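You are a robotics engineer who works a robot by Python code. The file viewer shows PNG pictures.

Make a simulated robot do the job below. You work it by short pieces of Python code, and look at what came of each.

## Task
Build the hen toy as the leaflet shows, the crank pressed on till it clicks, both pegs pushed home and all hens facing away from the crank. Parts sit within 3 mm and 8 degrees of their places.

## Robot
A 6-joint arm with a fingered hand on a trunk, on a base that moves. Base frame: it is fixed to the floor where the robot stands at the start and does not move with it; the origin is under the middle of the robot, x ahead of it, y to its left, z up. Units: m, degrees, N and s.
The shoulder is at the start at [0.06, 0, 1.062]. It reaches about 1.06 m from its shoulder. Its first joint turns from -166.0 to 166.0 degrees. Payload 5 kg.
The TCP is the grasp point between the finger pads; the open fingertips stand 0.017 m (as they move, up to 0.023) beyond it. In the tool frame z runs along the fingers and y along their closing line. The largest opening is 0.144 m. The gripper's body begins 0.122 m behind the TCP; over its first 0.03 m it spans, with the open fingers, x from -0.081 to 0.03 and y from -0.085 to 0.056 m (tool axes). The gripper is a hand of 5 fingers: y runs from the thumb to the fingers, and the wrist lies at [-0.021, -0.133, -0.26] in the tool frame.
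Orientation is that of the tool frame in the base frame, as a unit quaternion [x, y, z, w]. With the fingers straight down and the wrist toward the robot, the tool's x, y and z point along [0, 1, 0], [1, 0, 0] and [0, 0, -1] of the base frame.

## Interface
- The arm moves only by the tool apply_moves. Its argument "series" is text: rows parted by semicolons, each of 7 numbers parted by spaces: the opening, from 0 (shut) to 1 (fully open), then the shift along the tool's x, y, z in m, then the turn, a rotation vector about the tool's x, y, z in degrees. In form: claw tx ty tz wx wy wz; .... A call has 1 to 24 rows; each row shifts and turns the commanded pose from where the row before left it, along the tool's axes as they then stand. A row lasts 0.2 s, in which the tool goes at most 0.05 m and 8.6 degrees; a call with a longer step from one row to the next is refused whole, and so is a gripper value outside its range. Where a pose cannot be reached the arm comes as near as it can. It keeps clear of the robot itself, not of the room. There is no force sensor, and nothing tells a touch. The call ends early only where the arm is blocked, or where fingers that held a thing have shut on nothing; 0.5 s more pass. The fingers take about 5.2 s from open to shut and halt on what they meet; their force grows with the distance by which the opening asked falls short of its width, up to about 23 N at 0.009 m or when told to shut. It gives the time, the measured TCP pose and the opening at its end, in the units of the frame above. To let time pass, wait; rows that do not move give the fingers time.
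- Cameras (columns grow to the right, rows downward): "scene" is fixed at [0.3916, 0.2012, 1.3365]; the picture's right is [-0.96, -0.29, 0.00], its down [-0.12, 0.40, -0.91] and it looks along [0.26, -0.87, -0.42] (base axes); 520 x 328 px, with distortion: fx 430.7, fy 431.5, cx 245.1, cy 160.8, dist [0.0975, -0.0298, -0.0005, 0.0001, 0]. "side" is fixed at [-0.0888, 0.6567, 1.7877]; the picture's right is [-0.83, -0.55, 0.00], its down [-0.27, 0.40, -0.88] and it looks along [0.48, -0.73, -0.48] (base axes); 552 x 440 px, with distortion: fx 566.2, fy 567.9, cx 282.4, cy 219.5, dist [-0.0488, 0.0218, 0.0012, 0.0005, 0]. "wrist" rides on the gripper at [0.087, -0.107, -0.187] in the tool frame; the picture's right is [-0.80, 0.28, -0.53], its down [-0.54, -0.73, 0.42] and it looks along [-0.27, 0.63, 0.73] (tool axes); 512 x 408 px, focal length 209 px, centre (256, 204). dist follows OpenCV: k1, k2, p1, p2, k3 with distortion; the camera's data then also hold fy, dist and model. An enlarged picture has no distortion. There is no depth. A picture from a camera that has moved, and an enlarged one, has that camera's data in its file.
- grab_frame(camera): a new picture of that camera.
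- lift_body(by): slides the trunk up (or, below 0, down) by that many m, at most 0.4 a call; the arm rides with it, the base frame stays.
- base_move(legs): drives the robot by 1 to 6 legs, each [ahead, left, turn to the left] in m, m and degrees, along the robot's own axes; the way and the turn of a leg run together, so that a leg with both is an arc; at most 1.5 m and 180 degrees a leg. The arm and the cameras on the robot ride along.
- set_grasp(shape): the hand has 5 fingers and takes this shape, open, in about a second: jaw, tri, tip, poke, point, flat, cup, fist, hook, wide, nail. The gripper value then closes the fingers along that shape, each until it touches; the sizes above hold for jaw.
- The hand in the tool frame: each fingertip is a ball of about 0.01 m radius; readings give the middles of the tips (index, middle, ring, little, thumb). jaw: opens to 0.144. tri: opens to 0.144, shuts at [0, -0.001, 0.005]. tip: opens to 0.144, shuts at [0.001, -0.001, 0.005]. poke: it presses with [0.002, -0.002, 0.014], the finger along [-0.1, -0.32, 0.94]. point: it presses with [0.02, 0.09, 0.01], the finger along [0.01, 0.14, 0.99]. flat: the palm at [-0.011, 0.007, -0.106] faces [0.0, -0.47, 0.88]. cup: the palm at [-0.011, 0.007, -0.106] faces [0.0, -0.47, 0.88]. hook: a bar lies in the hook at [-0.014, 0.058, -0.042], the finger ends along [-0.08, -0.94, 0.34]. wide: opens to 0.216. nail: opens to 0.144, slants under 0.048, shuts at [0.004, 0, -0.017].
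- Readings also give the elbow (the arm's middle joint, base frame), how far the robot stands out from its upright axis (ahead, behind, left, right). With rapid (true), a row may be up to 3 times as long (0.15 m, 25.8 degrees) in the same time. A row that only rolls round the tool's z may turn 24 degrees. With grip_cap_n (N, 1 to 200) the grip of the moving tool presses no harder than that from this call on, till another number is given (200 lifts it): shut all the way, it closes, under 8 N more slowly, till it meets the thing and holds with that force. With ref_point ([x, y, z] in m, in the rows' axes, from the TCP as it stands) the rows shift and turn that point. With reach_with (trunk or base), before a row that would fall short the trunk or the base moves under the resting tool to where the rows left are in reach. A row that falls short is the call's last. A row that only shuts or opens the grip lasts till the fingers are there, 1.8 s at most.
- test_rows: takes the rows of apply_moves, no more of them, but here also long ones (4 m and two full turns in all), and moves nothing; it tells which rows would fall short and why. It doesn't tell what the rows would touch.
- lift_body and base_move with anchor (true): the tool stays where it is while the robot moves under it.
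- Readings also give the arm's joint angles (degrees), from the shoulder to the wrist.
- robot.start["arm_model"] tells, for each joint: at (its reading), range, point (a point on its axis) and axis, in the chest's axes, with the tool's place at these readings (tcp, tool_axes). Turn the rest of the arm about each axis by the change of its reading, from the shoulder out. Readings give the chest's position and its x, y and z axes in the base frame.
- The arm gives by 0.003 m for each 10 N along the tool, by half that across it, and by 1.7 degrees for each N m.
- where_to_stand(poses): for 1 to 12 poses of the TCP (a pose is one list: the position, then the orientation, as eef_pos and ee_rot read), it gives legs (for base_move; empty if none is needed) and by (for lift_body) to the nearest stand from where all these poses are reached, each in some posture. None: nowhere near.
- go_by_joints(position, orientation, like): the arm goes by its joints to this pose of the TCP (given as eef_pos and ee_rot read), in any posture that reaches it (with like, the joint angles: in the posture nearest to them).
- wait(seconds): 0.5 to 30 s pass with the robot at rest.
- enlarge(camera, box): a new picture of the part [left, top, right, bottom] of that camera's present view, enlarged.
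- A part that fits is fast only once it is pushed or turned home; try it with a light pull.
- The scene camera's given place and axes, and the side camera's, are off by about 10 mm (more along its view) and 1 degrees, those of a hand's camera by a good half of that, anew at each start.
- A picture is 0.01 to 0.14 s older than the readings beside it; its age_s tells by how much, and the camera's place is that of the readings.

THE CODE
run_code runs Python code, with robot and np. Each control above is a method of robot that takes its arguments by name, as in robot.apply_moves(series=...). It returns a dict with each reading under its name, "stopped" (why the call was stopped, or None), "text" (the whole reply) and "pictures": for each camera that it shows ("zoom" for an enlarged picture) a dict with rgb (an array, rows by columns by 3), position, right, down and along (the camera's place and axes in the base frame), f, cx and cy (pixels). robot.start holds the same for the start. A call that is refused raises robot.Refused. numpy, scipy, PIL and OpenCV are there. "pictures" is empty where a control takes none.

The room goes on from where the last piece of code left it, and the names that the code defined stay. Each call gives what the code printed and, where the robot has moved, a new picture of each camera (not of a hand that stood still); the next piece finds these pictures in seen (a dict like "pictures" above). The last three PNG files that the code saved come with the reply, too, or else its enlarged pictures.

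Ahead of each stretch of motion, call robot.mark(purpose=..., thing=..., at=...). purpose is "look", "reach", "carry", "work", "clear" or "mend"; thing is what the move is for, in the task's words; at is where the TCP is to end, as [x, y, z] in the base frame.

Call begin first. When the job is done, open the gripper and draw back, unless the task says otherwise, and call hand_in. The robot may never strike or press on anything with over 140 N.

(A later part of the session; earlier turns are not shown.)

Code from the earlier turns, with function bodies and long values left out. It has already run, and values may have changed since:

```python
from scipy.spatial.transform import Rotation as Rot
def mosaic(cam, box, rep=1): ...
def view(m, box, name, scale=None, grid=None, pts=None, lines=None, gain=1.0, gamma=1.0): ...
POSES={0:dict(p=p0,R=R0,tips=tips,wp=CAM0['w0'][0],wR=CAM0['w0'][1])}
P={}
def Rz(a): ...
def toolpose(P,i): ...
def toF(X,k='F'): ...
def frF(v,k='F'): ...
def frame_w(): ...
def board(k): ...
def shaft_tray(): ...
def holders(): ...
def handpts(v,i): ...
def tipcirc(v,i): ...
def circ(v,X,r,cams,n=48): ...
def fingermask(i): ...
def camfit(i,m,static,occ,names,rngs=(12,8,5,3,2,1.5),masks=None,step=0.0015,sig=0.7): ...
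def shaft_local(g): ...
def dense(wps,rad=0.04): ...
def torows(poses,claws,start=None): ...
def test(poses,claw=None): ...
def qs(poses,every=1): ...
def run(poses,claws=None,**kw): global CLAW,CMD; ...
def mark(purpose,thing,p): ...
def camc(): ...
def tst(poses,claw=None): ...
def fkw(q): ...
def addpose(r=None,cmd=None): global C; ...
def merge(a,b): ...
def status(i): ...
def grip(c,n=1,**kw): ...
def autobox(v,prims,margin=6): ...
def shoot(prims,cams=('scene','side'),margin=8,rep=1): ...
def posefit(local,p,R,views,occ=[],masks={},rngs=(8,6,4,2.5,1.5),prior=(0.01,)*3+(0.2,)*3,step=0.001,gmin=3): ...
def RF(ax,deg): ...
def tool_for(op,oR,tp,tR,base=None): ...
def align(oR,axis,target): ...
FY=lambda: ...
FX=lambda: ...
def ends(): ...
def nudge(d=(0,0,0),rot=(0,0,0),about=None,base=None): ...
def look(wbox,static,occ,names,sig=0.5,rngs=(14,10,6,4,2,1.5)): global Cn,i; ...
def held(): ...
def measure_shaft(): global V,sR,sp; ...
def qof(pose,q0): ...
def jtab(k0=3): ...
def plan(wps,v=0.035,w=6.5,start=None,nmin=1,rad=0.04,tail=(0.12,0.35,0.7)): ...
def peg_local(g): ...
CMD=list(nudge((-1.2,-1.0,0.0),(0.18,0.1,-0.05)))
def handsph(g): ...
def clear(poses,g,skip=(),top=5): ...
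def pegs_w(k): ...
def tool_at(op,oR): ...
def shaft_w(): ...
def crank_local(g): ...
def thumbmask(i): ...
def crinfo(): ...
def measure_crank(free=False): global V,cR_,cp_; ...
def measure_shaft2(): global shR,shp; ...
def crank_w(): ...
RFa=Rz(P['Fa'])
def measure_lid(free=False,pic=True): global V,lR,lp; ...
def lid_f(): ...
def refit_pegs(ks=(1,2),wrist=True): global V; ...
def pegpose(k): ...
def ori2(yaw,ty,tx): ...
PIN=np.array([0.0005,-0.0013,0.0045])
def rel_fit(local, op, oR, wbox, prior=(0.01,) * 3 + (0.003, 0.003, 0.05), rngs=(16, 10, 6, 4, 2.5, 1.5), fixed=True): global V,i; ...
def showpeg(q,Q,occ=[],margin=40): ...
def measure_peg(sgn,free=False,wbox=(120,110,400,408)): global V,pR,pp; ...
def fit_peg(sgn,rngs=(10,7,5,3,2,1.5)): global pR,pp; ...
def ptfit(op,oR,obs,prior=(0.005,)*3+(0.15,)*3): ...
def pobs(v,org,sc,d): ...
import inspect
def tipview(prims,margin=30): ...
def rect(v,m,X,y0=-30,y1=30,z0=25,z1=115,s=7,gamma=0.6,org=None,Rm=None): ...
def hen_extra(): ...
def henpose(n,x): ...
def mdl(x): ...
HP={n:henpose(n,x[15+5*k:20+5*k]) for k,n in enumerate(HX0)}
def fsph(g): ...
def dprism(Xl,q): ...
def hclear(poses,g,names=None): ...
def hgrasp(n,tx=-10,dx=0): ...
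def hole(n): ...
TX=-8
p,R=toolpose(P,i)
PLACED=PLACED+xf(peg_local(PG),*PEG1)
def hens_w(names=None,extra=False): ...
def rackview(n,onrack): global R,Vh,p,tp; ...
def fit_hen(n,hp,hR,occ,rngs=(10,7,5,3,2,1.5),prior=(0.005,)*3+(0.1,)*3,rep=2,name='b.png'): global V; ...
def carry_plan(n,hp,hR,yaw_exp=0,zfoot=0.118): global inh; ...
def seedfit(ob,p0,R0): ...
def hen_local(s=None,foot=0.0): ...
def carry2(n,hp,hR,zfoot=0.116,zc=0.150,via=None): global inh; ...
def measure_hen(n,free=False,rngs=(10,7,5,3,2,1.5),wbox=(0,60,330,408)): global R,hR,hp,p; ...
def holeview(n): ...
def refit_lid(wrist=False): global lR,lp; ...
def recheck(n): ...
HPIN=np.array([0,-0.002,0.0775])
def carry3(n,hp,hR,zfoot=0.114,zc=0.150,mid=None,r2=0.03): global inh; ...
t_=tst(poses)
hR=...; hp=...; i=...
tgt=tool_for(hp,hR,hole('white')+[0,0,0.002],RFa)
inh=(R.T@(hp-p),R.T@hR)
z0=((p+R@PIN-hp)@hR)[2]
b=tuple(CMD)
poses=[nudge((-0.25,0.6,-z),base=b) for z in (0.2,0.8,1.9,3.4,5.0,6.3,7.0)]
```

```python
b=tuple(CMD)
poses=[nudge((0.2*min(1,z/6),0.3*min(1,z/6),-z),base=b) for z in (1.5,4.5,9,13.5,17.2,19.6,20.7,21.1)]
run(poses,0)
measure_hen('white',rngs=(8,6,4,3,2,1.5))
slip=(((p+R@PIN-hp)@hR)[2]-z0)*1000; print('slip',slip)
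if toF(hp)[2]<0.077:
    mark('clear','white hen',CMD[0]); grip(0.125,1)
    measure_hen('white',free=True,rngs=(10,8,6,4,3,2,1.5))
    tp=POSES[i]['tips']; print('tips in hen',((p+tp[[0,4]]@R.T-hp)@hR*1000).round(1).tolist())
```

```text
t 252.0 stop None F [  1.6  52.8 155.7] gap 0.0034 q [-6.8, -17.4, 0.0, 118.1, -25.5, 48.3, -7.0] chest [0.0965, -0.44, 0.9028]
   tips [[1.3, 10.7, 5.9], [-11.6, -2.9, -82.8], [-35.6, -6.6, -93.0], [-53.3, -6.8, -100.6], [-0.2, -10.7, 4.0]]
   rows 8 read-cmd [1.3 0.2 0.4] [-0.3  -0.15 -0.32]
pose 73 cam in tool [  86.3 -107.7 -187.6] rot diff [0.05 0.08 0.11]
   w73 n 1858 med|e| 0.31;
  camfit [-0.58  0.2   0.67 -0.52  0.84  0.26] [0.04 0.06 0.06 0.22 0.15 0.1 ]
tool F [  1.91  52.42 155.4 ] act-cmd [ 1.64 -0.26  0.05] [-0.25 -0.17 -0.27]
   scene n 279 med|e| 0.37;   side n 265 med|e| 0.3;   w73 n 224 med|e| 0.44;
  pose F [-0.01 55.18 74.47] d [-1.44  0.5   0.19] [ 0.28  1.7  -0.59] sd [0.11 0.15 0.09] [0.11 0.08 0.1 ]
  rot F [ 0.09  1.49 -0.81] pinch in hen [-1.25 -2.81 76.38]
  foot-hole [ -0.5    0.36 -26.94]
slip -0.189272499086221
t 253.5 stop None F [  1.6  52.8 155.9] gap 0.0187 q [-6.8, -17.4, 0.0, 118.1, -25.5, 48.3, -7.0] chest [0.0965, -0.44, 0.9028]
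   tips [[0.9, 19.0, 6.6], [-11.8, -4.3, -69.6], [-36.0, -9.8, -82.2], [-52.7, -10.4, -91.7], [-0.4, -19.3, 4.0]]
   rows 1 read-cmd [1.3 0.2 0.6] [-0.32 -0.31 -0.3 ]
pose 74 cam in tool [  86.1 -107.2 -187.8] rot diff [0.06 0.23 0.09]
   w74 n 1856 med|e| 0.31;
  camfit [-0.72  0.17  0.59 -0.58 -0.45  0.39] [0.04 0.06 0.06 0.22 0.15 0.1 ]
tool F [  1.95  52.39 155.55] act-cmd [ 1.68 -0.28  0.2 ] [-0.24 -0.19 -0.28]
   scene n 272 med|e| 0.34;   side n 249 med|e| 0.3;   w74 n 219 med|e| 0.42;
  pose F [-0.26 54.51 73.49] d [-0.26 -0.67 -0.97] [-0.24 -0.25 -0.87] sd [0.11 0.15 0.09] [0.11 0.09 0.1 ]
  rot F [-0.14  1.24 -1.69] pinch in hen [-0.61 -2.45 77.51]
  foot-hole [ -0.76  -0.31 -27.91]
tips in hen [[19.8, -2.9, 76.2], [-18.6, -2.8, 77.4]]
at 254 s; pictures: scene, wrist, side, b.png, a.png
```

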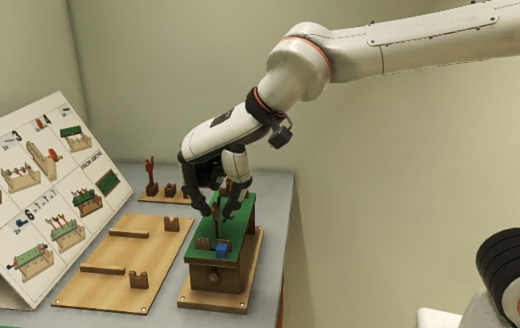

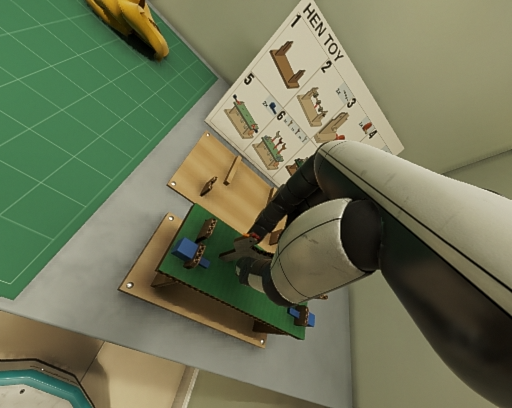

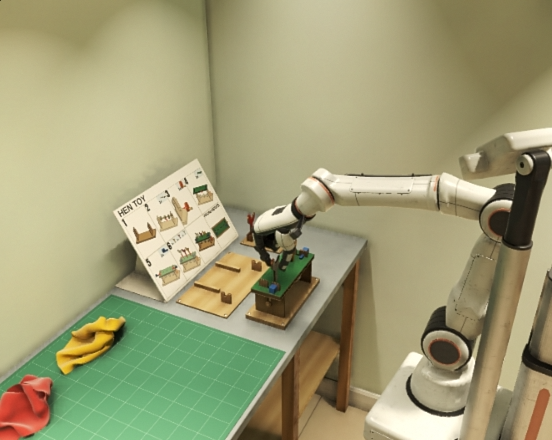

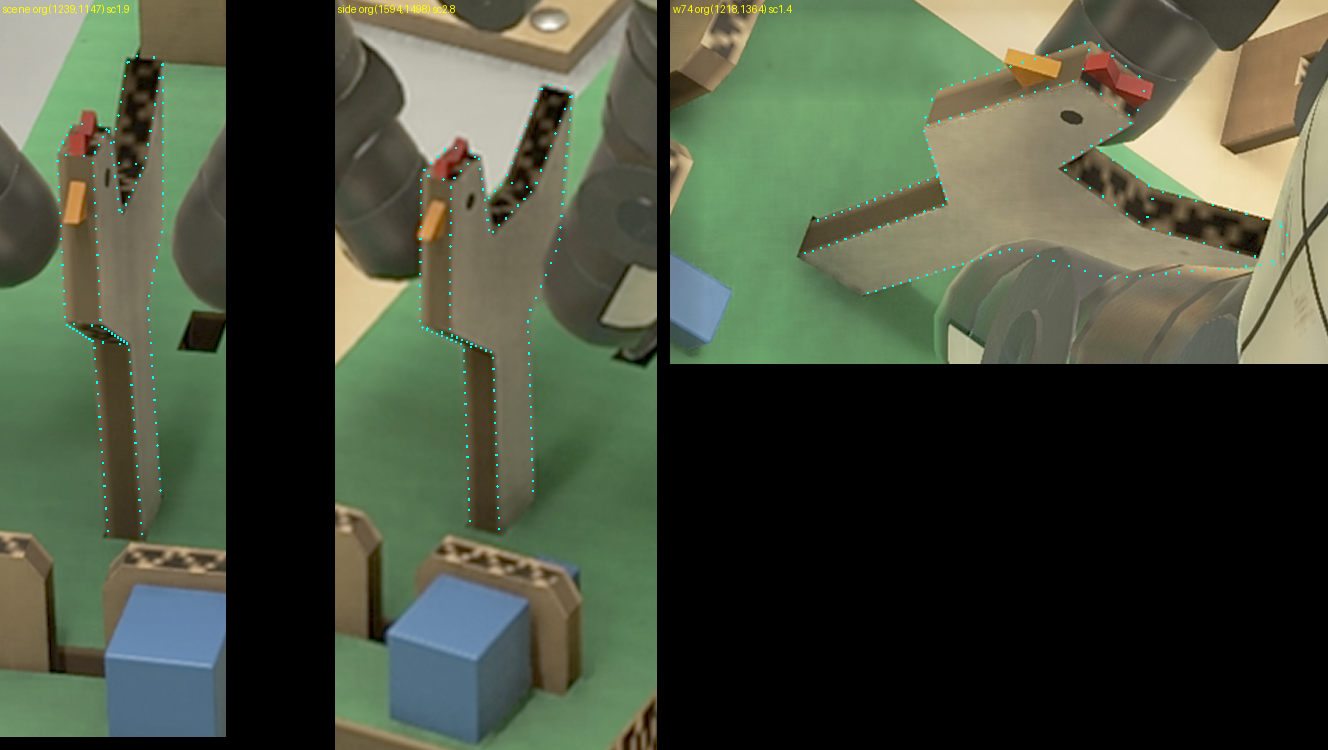

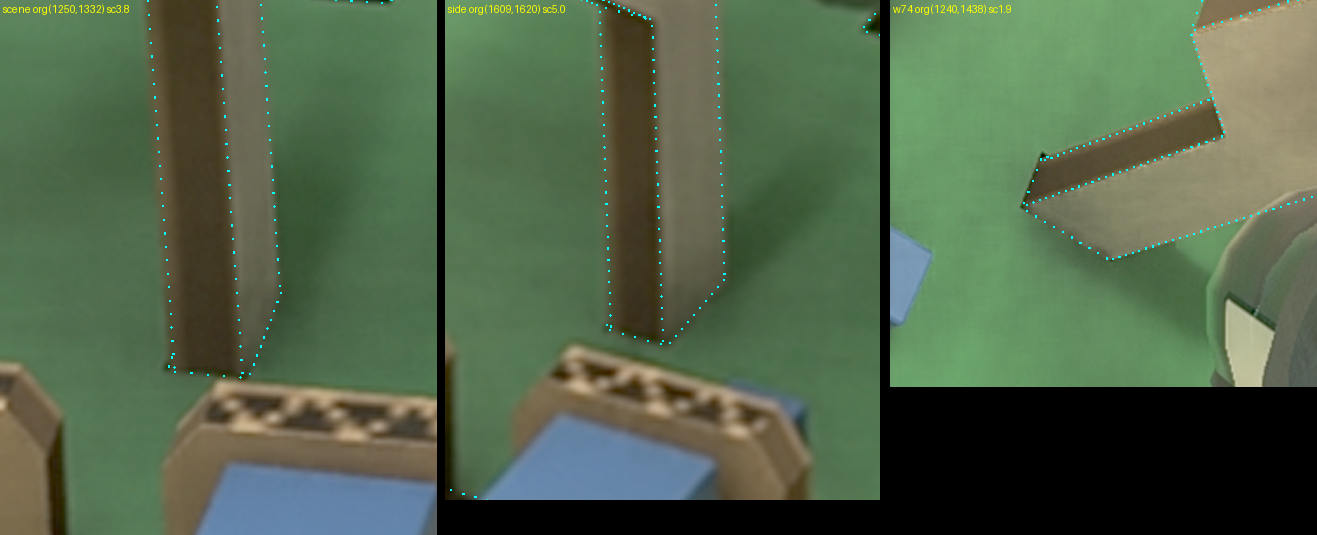

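```python
HP['white']=(hp,hR); INLID=['ochre','white']
recheck('red')
def hgrasp(n,tx=-10,dx=0,ty=1.5):
    Rg=ori2(-3.5,ty,tx); return HP[n][0]+HP[n][1]@(HPIN+[dx,0,0])-Rg@PIN,Rg
n='red'; g_=hgrasp(n,TX,-0.002); hov=(g_[0]+[0,0,0.040],g_[1])
a=nudge((0,0,72))
poses=plan([(a[0],a[1],0.025),(hov[0]+[0,0,0.045],hov[1],0.04),hov],v=0.032)
print([(toF(p_)*1000).round(0).tolist() for p_,R_ in poses]); print(tst(poses+[g_,(g_[0]+[0,0,0.11],g_[1])])); print(hclear(poses,0.018)); print(clear(poses+[g_],0.018,skip=('ochre','white','red')))
print(qs([hov,g_,(g_[0]+[0,0,0.11],g_[1])]))
```

```text
scene n 346 med|e| 0.44;   side n 327 med|e| 0.39;
  pose F [ 243.9  -250.53    4.95] d [ 0.25 -0.   -0.05] [-0.13 -0.14 -1.21] sd [0.23 0.42 0.28] [0.31 0.19 0.22]
[[0.0, 53.0, 165.0], [0.0, 53.0, 186.0], [2.0, 51.0, 216.0], [19.0, 29.0, 223.0], [38.0, 6.0, 219.0], [56.0, -18.0, 215.0], [75.0, -42.0, 210.0], [94.0, -65.0, 206.0], [113.0, -89.0, 202.0], [131.0, -113.0, 197.0], [150.0, -136.0, 193.0], [169.0, -160.0, 189.0], [188.0, -183.0, 185.0], [206.0, -207.0, 180.0], [225.0, -231.0, 176.0], [241.0, -251.0, 162.0], [243.0, -253.0, 141.0], [243.0, -253.0, 131.0], [243.0, -253.0, 127.0]]
every row is in reach
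white/index 5.0@0; white/thumb 6.9@0; red/thumb 13.5@18; red/index 13.7@18; white/middle 29.0@0; white/ring 42.2@0
peg2 34 (thumb,row0); h_red 41 (thumb,row19); h_white 42 (thumb,row19); tab1 43 (thumb,row0); lid 48 (thumb,row0)
[[ 20.  38.  53.  -4.  59. -48.   0.]
 [ 20.  38.  59.  -1.  53. -48.   0.]
 [ 20.  42.  38. -10.  74. -50.   0.]]
at 254 s; pictures: scene, wrist, side, a.png
```

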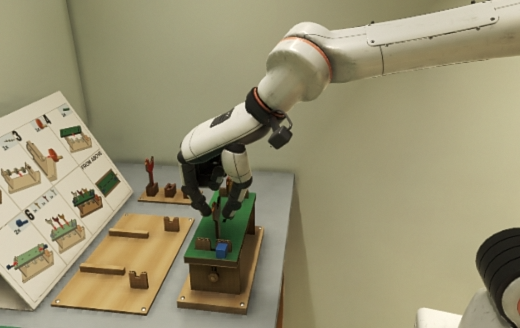

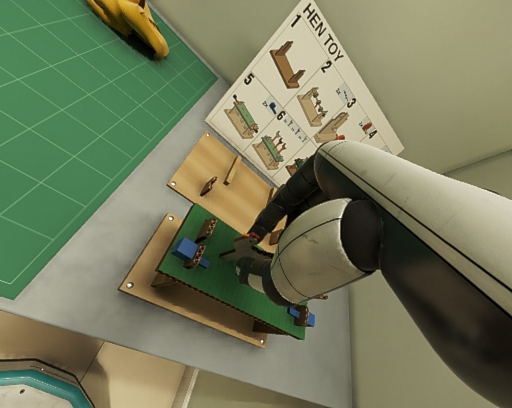

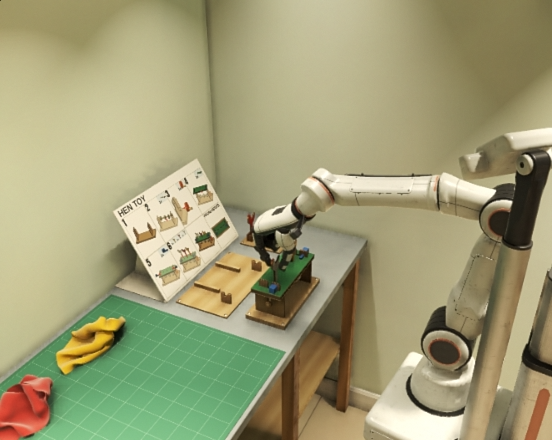

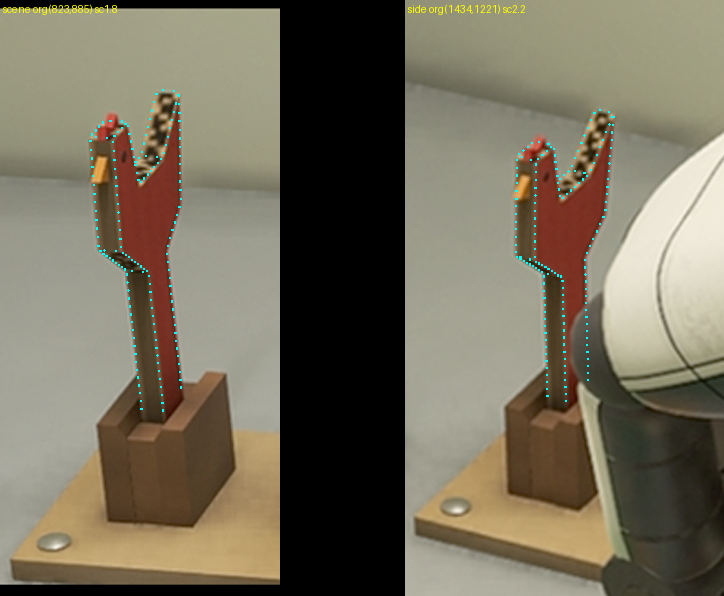

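```python
mark('reach','red hen',g_[0])
run(poses,0.125)
rackview('red',['red'])
```

```text
t 258.5 stop None F [ 242.6 -251.7  128.8] gap 0.018 q [20.6, 38.3, 0.0, 52.8, -3.9, 59.8, -48.2] chest [0.0973, -0.4411, 0.9027]
   tips [[0.9, 19.0, 6.6], [-12.2, -4.6, -66.4], [-34.3, -10.5, -77.9], [-50.7, -11.3, -88.5], [-0.4, -19.3, 4.0]]
   rows 19 read-cmd [-0.   0.8  1.8] [ 0.13 -0.13  0.14]
pose 75 cam in tool [  86.5 -106.5 -187.7] rot diff [-0.08  0.12 -0.04]
   w75 n 906 med|e| 0.42;
  camfit [-1.72  0.77  0.29  1.21 -0.8   0.74] [0.2  0.17 0.07 0.51 0.66 0.24]
tool F [ 244.06 -253.23  128.91] act-cmd [ 1.45 -0.7   1.86] [ 0.04 -0.01  0.08]
pinch in hen [ -0.42  -2.67 119.35] tips in hen [[19.9, -3.7, 117.7], [-18.5, -2.4, 119.6]]
at 258 s; pictures: scene, wrist, side, a.png
```

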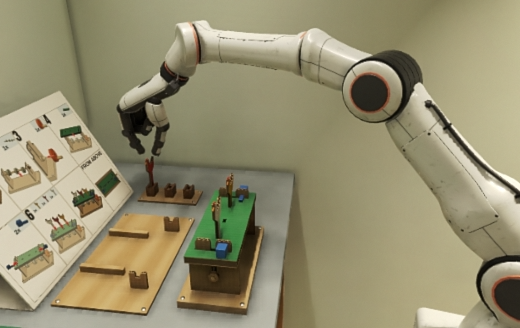

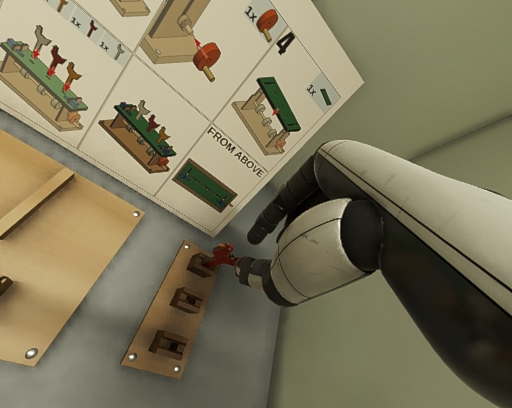

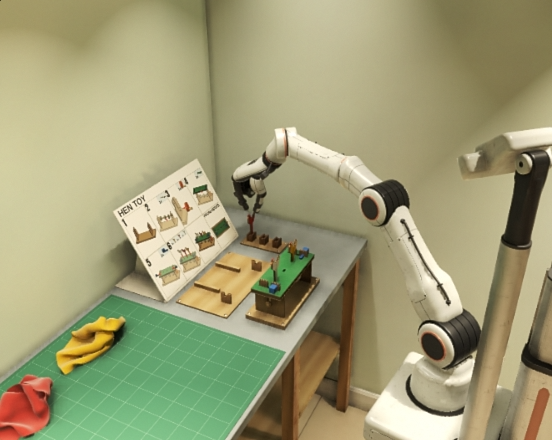

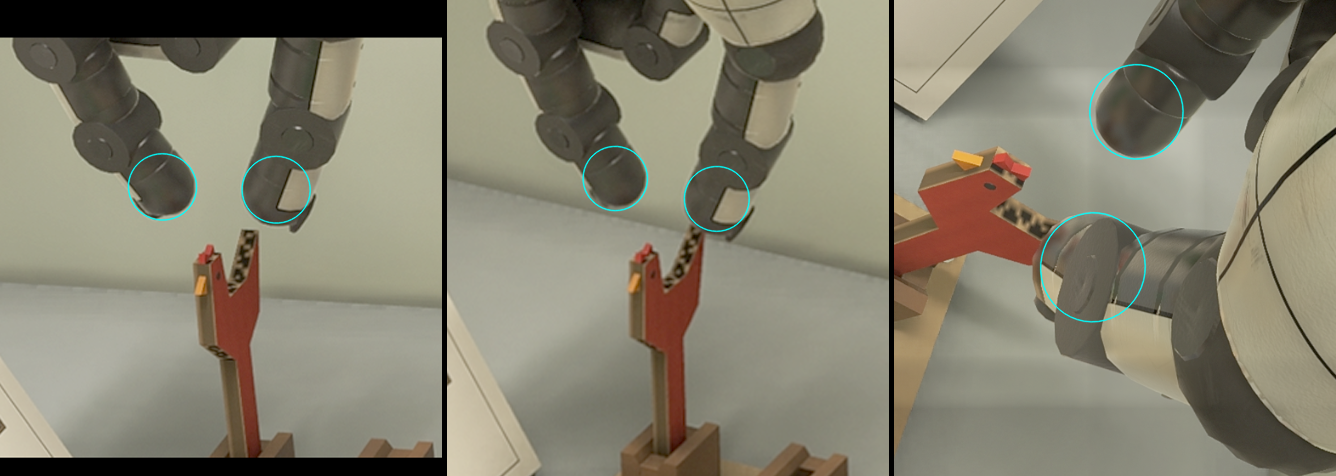

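```python
b=tuple(CMD)
run(plan([nudge((-0.1,0.4,-10),base=b),nudge((-0.1,0.4,-41.5),base=b)],v=0.014,rad=0.005),0.125)
rackview('red',['red'])
e=(p+R@PIN-HP['red'][0])@HP['red'][1]*1000
if abs(e[0]+0.5)<1.8 and abs(e[1]+2)<3 and abs(e[2]-77.5)<3:
    grip(0,1,grip_cap_n=7)
    rackview('red',[])
    hp,hR=fit_hen('red',*HP['red'],holders())
LEAF=mosaic('wrist',[0,0,330,240]); view(LEAF,[0,0,330*6,240*6],'c.png',scale=0.7,gamma=0.8)
```

```text
t 259.9 stop None F [ 243.3 -251.2   86.1] gap 0.018 q [20.5, 38.0, 0.0, 59.1, -0.7, 52.9, -47.7] chest [0.0973, -0.4411, 0.9027]
   tips [[0.9, 19.0, 6.6], [-12.2, -4.6, -66.4], [-34.3, -10.5, -77.9], [-50.7, -11.3, -88.5], [-0.4, -19.3, 4.0]]
   rows 6 read-cmd [0.8 0.9 0.6] [-0.1  -0.02  0.21]
pose 76 cam in tool [  87.4 -108.5 -188.2] rot diff [ 0.22  0.14 -0.1 ]
   w76 n 843 med|e| 0.53;
  camfit [-2.48 -0.14  0.05  2.86 -1.13  3.76] [0.22 0.16 0.1  0.6  0.79 0.37]
tool F [ 244.18 -251.78   86.62] act-cmd [1.67 0.35 1.07] [-0.14  0.13 -0.06]
pinch in hen [-0.44 -1.26 77.07] tips in hen [[19.9, -2.4, 75.4], [-18.5, -1.0, 77.3]]
t 261.4 stop None F [ 243.4 -251.3   86.5] gap 0.0033 q [20.5, 38.0, 0.0, 59.1, -0.7, 52.8, -47.7] chest [0.0973, -0.4411, 0.9027]
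   tips [[2.5, 9.1, 5.4], [-11.3, -5.9, -75.4], [-34.9, -10.5, -84.3], [-50.8, -9.7, -95.1], [0.5, -13.3, 4.4]]
   rows 1 read-cmd [0.8 0.8 1. ] [-0.01  0.04  0.04]
pose 77 cam in tool [  87.5 -109.  -187.8] rot diff [0.12 0.03 0.05]
   w77 n 724 med|e| 0.38;
  camfit [-1.2   1.28 -0.08 -0.79  3.13 -0.51] [0.23 0.16 0.08 0.5  0.85 0.28]
tool F [ 244.   -252.14   87.16] act-cmd [ 1.49 -0.02  1.61] [ 0.06 -0.13  0.1 ]
pinch in hen [-0.6  -1.61 77.6 ] tips in hen [[9.9, -0.4, 76.7], [-12.6, -0.9, 77.4]]
   scene n 248 med|e| 0.29;   side n 231 med|e| 0.31;   w77 n 177 med|e| 0.21;
  pose F [ 243.21 -250.44    4.76] d [-0.44  0.08 -0.24] [ 0.31 -0.69  1.93] sd [0.16 0.22 0.15] [0.17 0.13 0.12]
  rot F [ 0.35 -0.86  1.82] pinch in hen [ 0.73 -1.28 77.84]
at 261 s; pictures: scene, wrist, side, a.png, b.png, c.png
```

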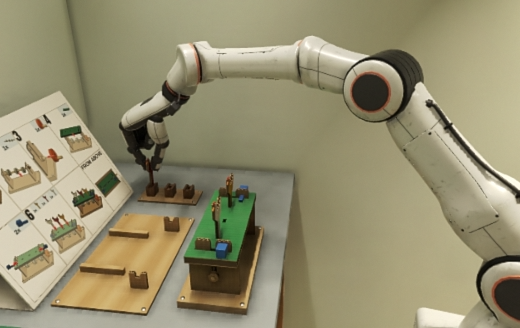

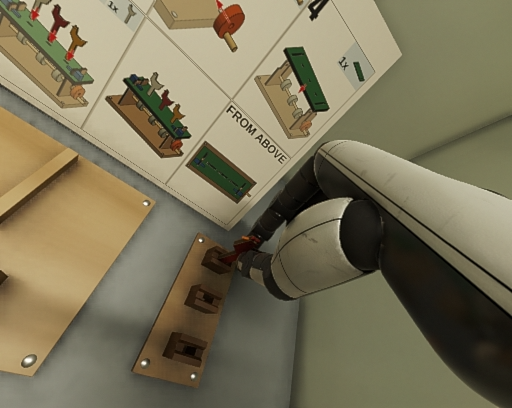

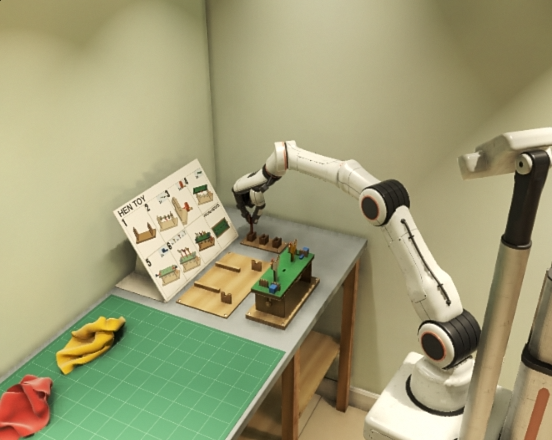

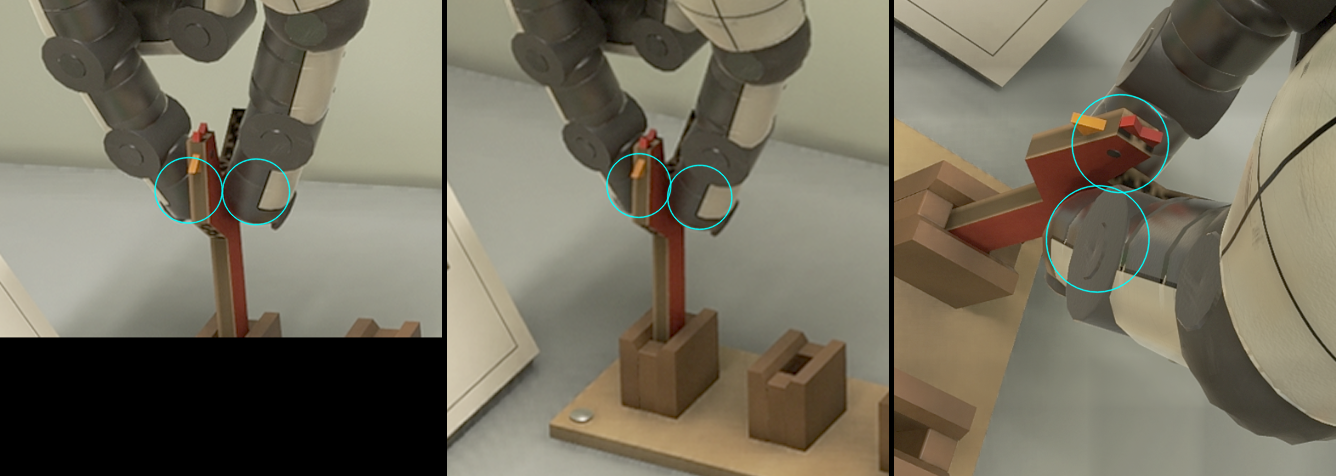

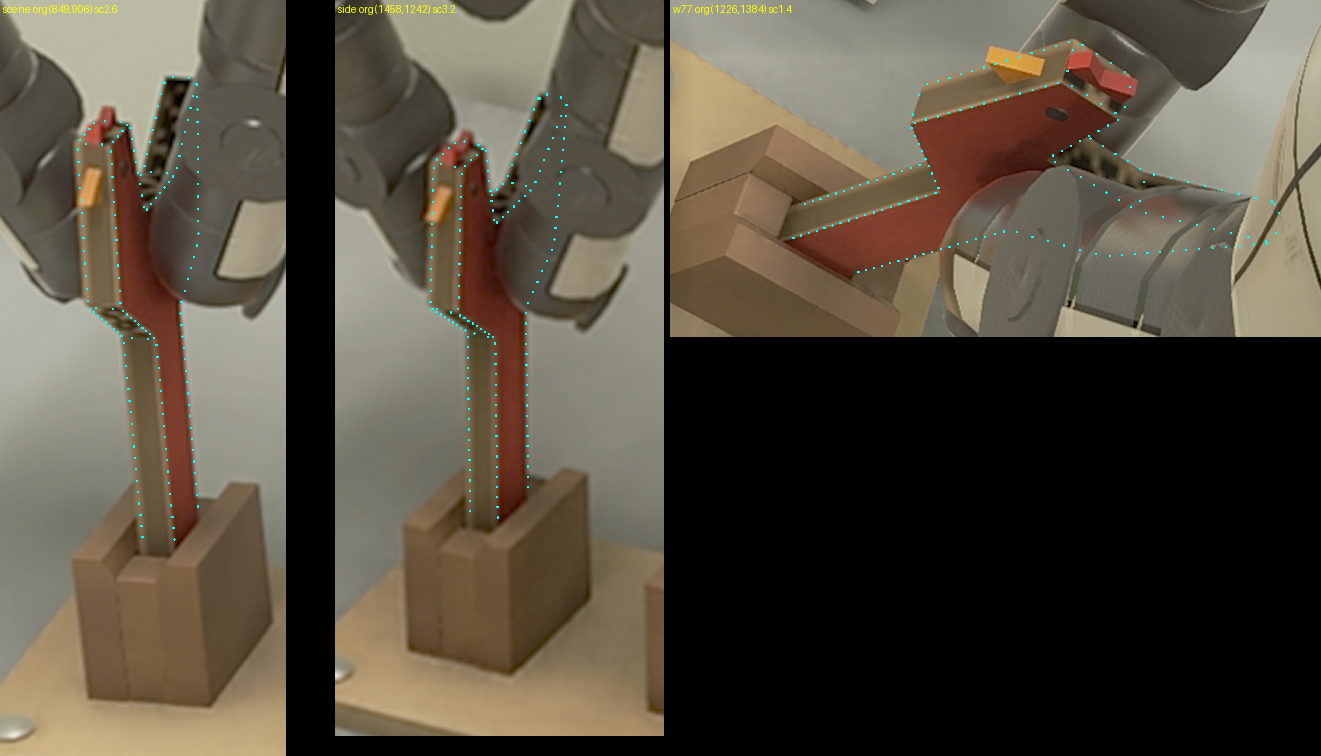

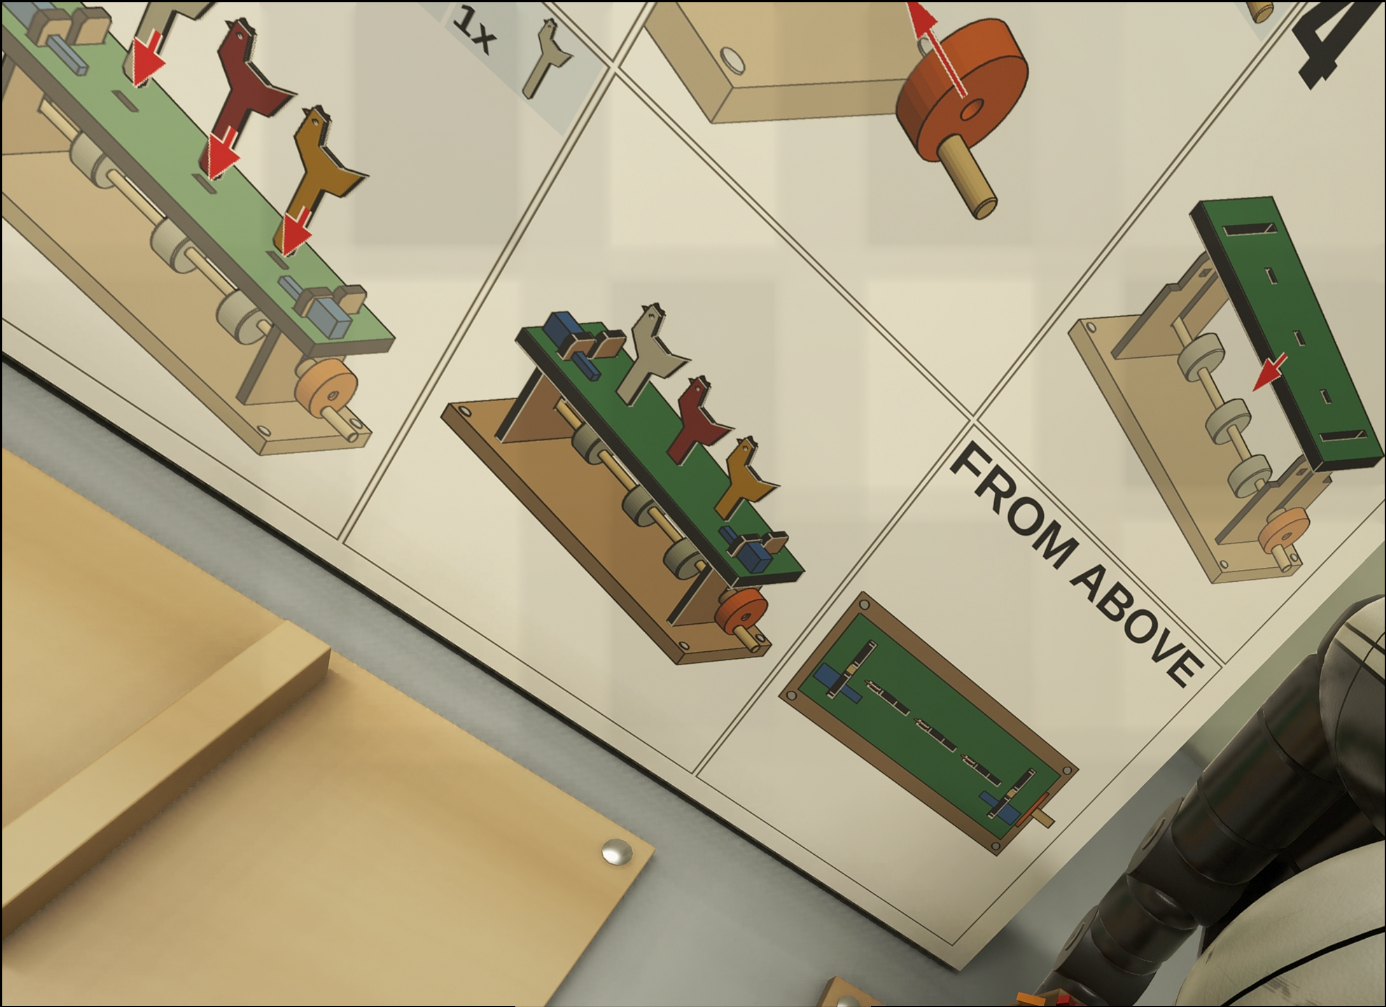

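```python
exec(inspect.getsource(carry3).replace("T([f0[0],f0[1],zc-0.005])+(0.075,)","T([f0[0],f0[1],0.10])+(0.05,)"))
p,R=toolpose(P,i)
hp0,hR0=HP['red'][0],HP['red'][1]@Rz(np.radians(1.0))
poses=carry3('red',hp0,hR0,zfoot=0.115,zc=0.140,mid=[0.065,-0.025,0.14],r2=0.022)
t_=tst(poses); print(len(poses),t_); print(hclear(poses,0.003,['ochre','white'])); print(hclear([(poses[-1][0]-[0,0,0.05],poses[-1][1])],0.018,['ochre','white']))
if t_.startswith('every'):
    mark('carry','red hen',poses[-1][0]-[0,0,0.048])
    run(poses,0)
    hp,hR=CMD[0]+CMD[1]@inh[0],CMD[1]@inh[1]; i=addpose()
    refit_lid()
    measure_hen('red')
```

```text
[[242.0, -251.0, 7.0], [242.0, -251.0, 15.0], [242.0, -251.0, 26.0], [242.0, -251.0, 41.0], [242.0, -251.0, 62.0], [238.0, -245.0, 88.0], [222.0, -225.0, 103.0], [203.0, -201.0, 107.0], [183.0, -177.0, 111.0], [164.0, -153.0, 116.0], [145.0, -129.0, 120.0], [126.0, -105.0, 124.0], [107.0, -80.0, 129.0], [88.0, -56.0, 133.0], [67.0, -34.0, 137.0], [42.0, -17.0, 138.0], [13.0, -5.0, 138.0], [-1.0, 1.0, 127.0], [-1.0, 1.0, 117.0], [-1.0, 1.0, 113.0]]
20 every row is in reach
white/thumb 28.5@19; white/index 29.4@19; ochre/index 33.2@19; ochre/thumb 33.7@19; ochre/middle 68.1@19; ochre/ring 69.2@19
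ochre/ring 20.2@0; ochre/index 26.4@0; white/thumb 27.8@0; ochre/middle 27.8@0; ochre/thumb 28.0@0; white/index 30.6@0
t 266.4 stop None F [  1.1  -1.1 196.2] gap 0.0028 q [2.4, -17.1, 0.0, 112.3, -17.7, 53.2, -21.0] chest [0.0955, -0.4404, 0.9021]
   tips [[1.3, 10.4, 5.4], [-11.4, -3.5, -84.6], [-35.2, -6.0, -93.5], [-52.0, -7.3, -100.0], [0.1, -13.1, 2.7]]
   rows 20 read-cmd [ 1.1 -0.3  0.7] [ 0.06 -0.04 -0.13]
pose 78 cam in tool [  87.6 -109.5 -186.8] rot diff [0.13 0.01 0.09]
   scene n 1101 med|e| 0.37;   side n 950 med|e| 0.38;
  pose F [  0.47   0.72 101.39] d [-0.01  0.01  0.01] [-0.01 -0.01  0.03] sd [0.03 0.07 0.05] [0.01 0.02 0.02]
lid rot [ 0.01 -0.15  0.01]
pose 79 cam in tool [  87.6 -109.5 -186.8] rot diff [0.13 0.01 0.09]
   w79 n 2011 med|e| 0.27;
  camfit [-0.28  0.11 -0.04  1.02  1.49 -0.86] [0.04 0.07 0.05 0.22 0.14 0.1 ]
tool F [  0.53  -0.89 196.29] act-cmd [ 0.48 -0.08  0.74] [ 0.05 -0.12 -0.03]
   scene n 192 med|e| 0.71;   side n 209 med|e| 0.58;   w79 n 135 med|e| 0.63;
  pose F [ -0.81   2.51 114.07] d [-0.76  1.86 -0.07] [0.95 0.63 0.1 ] sd [0.13 0.22 0.12] [0.15 0.1  0.15]
  rot F [ 0.94  0.65 -0.04] pinch in hen [-0.72 -2.16 77.71]
  foot-hole [-1.29  1.78 12.68]
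at 266 s; pictures: scene, wrist, side, b.png, a.png
```

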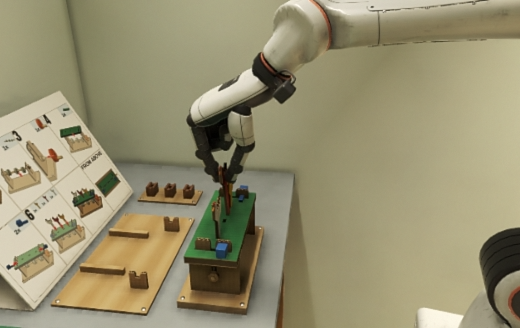

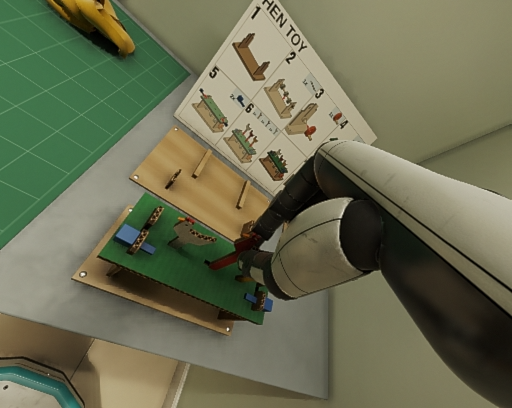

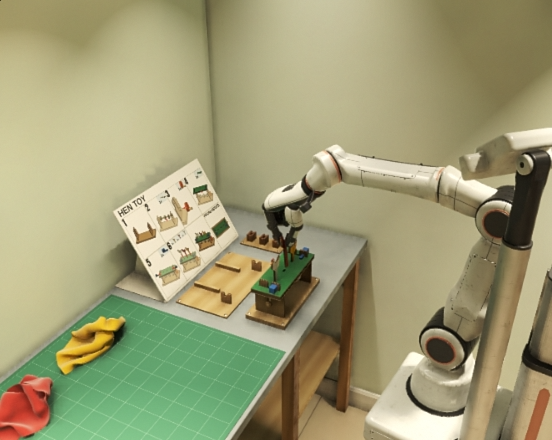

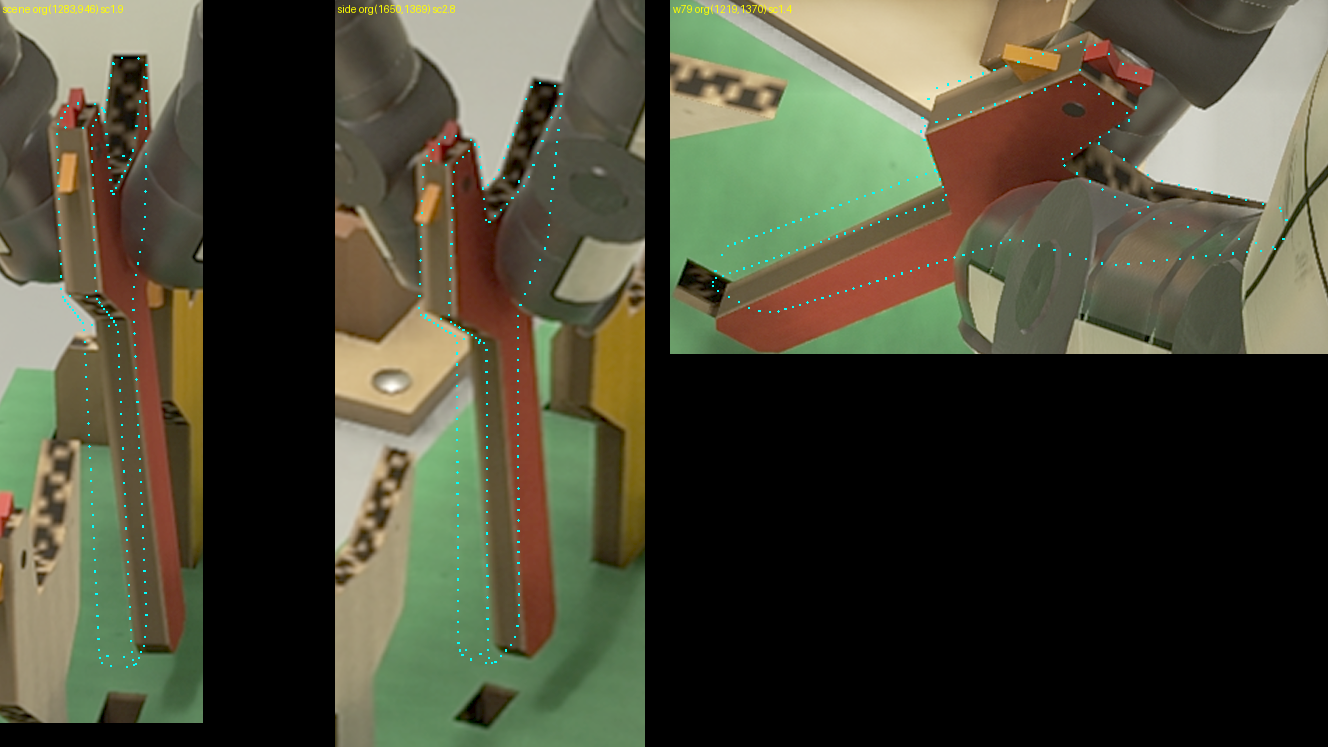

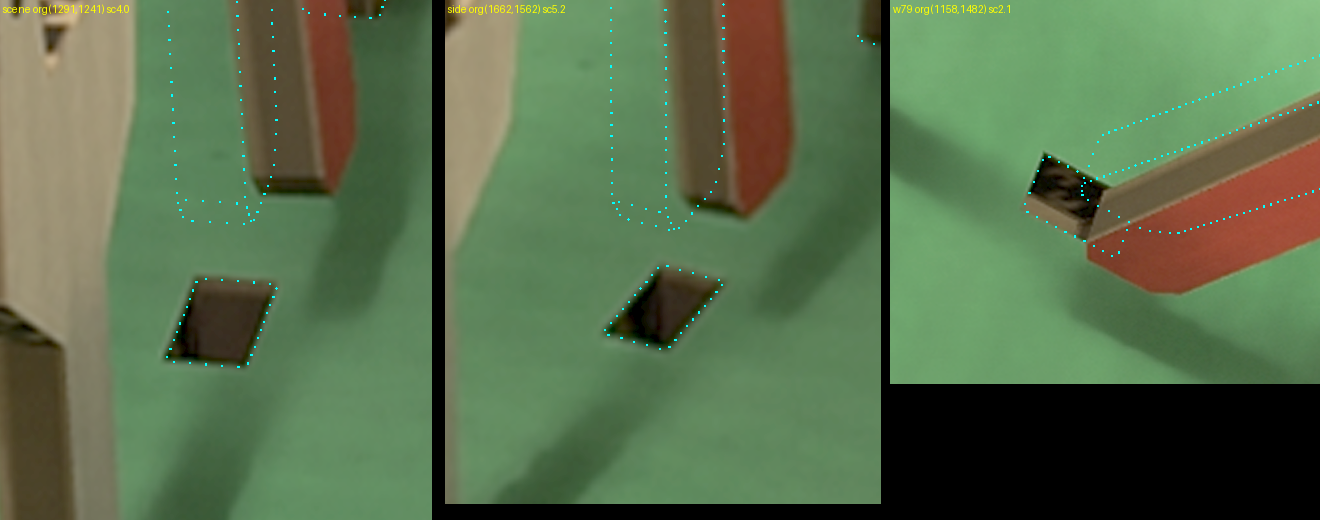

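```python
c_=hp+hR@[0,0,0.08]; D=Rot.from_rotvec(RFa@np.radians([-1.8,4.3,0])).as_matrix()
hp,hR=fit_hen('red',c_+D@(hp-c_)+[0,0,0.001],D@hR,lid_f()+frame_w()+PLACED+hens_w(INLID,True),rngs=(8,6,4,3,2,1.5)); holeview('red')
inh=(R.T@(hp-p),R.T@hR)
tgt=tool_for(hp,hR,hole('red')+[0,0,0.0025],RFa)
poses=plan([tgt],v=0.007,nmin=4); print(tst(poses+[(tgt[0]-[0,0,0.04],tgt[1])])); print(hclear([(tgt[0]-[0,0,0.04],tgt[1])],0.018,['ochre','white'])); print(qs([tgt]))
```

```text
scene n 352 med|e| 0.39;   side n 352 med|e| 0.34;   w79 n 303 med|e| 0.29;
  pose F [ -6.58   0.31 114.77] d [ 0.23  0.31 -0.59] [ 0.44 -0.63 -1.94] sd [0.05 0.07 0.08] [0.06 0.06 0.17]
  rot F [-0.34  4.33 -2.  ] pinch in hen [ 0.13 -1.59 77.18]
  foot-hole [-7.05 -0.42 13.38]
every row is in reach
ochre/ring 19.4@0; ochre/thumb 26.9@0; ochre/middle 27.4@0; ochre/index 27.6@0; white/thumb 28.9@0; white/index 29.2@0
[[  3. -20. 118. -11.  45. -24.   0.]]
at 266 s; pictures: scene, wrist, side, b.png, a.png
```

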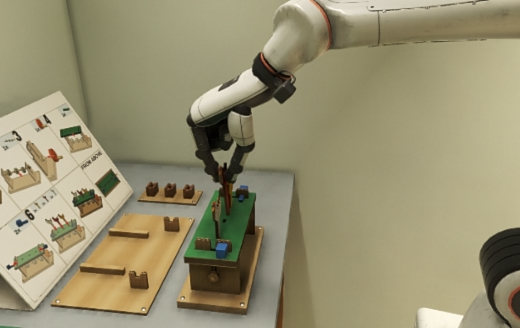

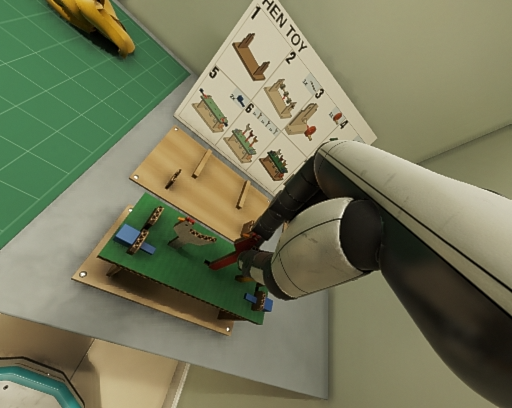

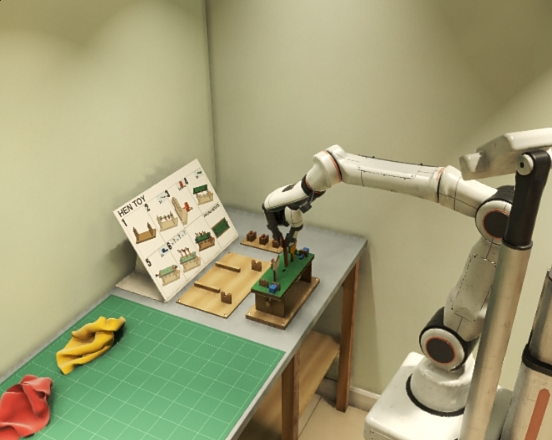

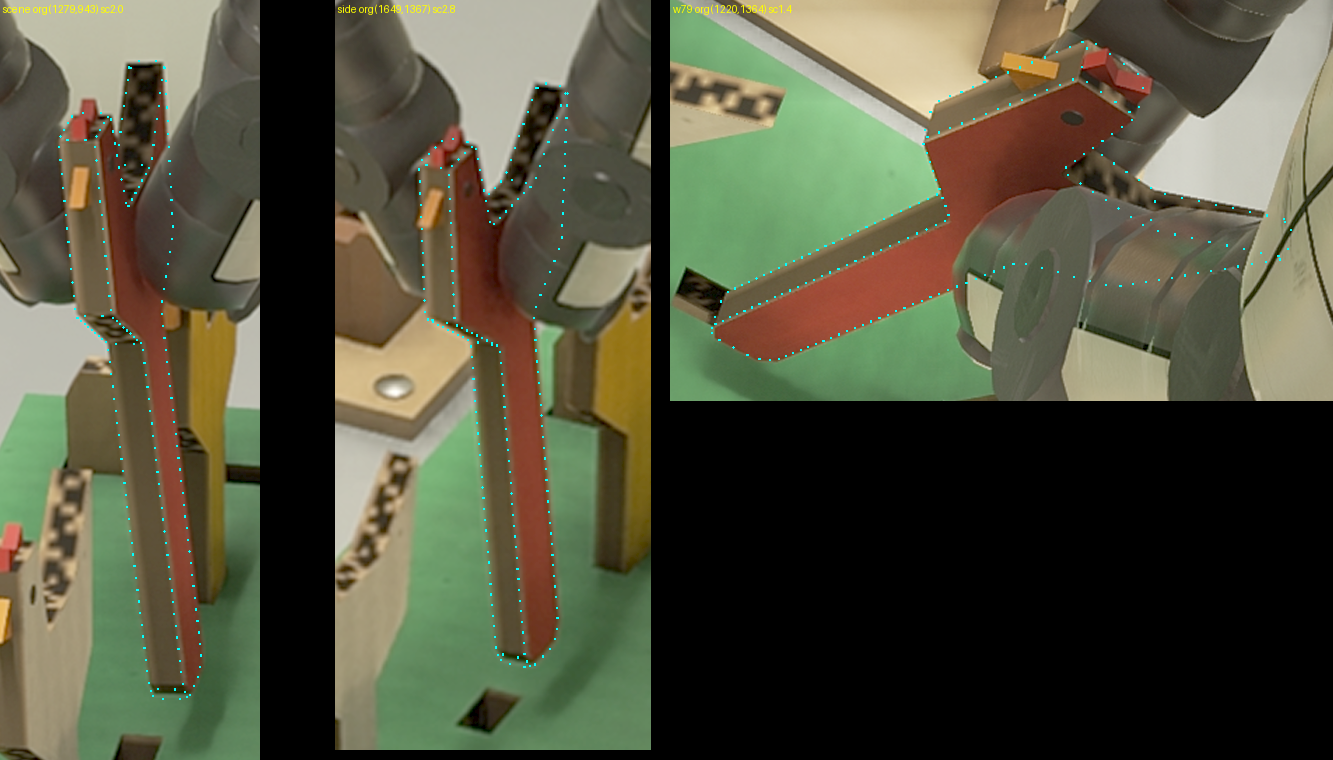

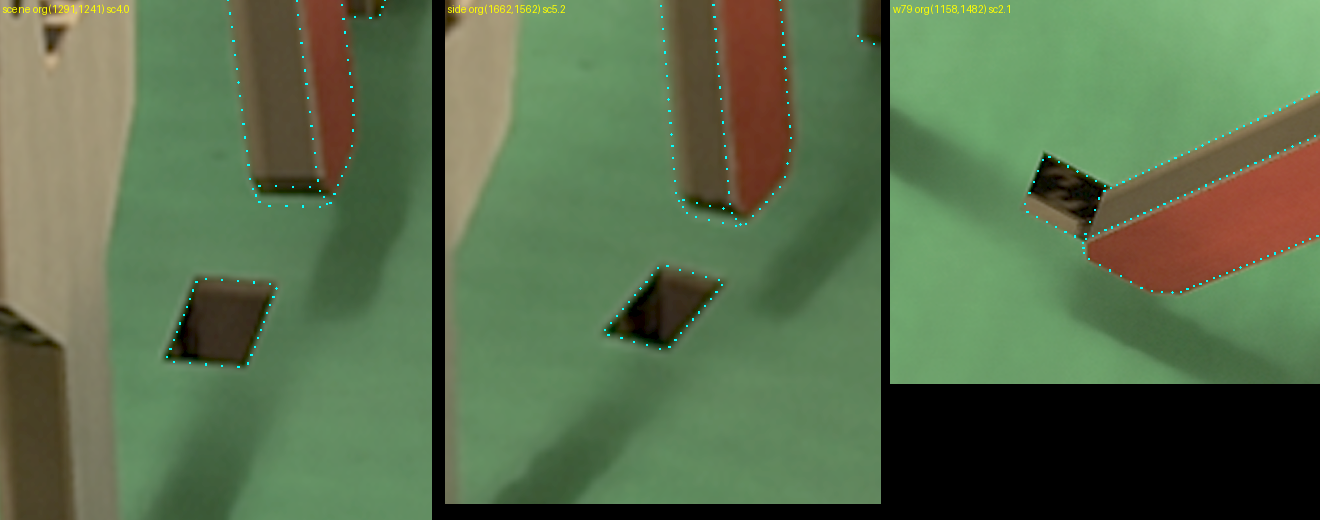

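```python
run(poses,0)
measure_hen('red',rngs=(8,6,4,3,2,1.5))
```

```text
t 267.7 stop None F [  2.9  -2.5 184.5] gap 0.0028 q [3.9, -19.6, 0.0, 117.4, -11.4, 45.4, -23.4] chest [0.0955, -0.4404, 0.9021]
   tips [[1.3, 10.4, 5.4], [-11.4, -3.5, -84.6], [-35.2, -6.0, -93.5], [-52.0, -7.3, -100.0], [0.1, -13.1, 2.7]]
   rows 5 read-cmd [ 1.9 -1.8 -0.4] [-0.11  0.14 -0.37]
pose 80 cam in tool [  88.1 -108.9 -188.5] rot diff [ 0.15 -0.09  0.08]
   w80 n 1692 med|e| 0.34;
  camfit [-0.16 -0.76 -0.54 -0.58  0.03 -0.5 ] [0.05 0.06 0.05 0.22 0.15 0.11]
tool F [  2.42  -0.79 185.57] act-cmd [ 1.4  -0.05  0.63] [-0.01  0.09 -0.3 ]
   scene n 346 med|e| 0.42;   side n 353 med|e| 0.48;   w80 n 305 med|e| 0.27;
  pose F [  0.94   0.79 103.77] d [-0.22  0.13  0.02] [0.06 0.17 0.26] sd [0.05 0.07 0.07] [0.06 0.05 0.12]
  rot F [-0.01  0.37 -0.02] pinch in hen [ 0.12 -1.64 77.17]
  foot-hole [0.47 0.06 2.38]
at 268 s; pictures: scene, wrist, side, b.png, a.png
```

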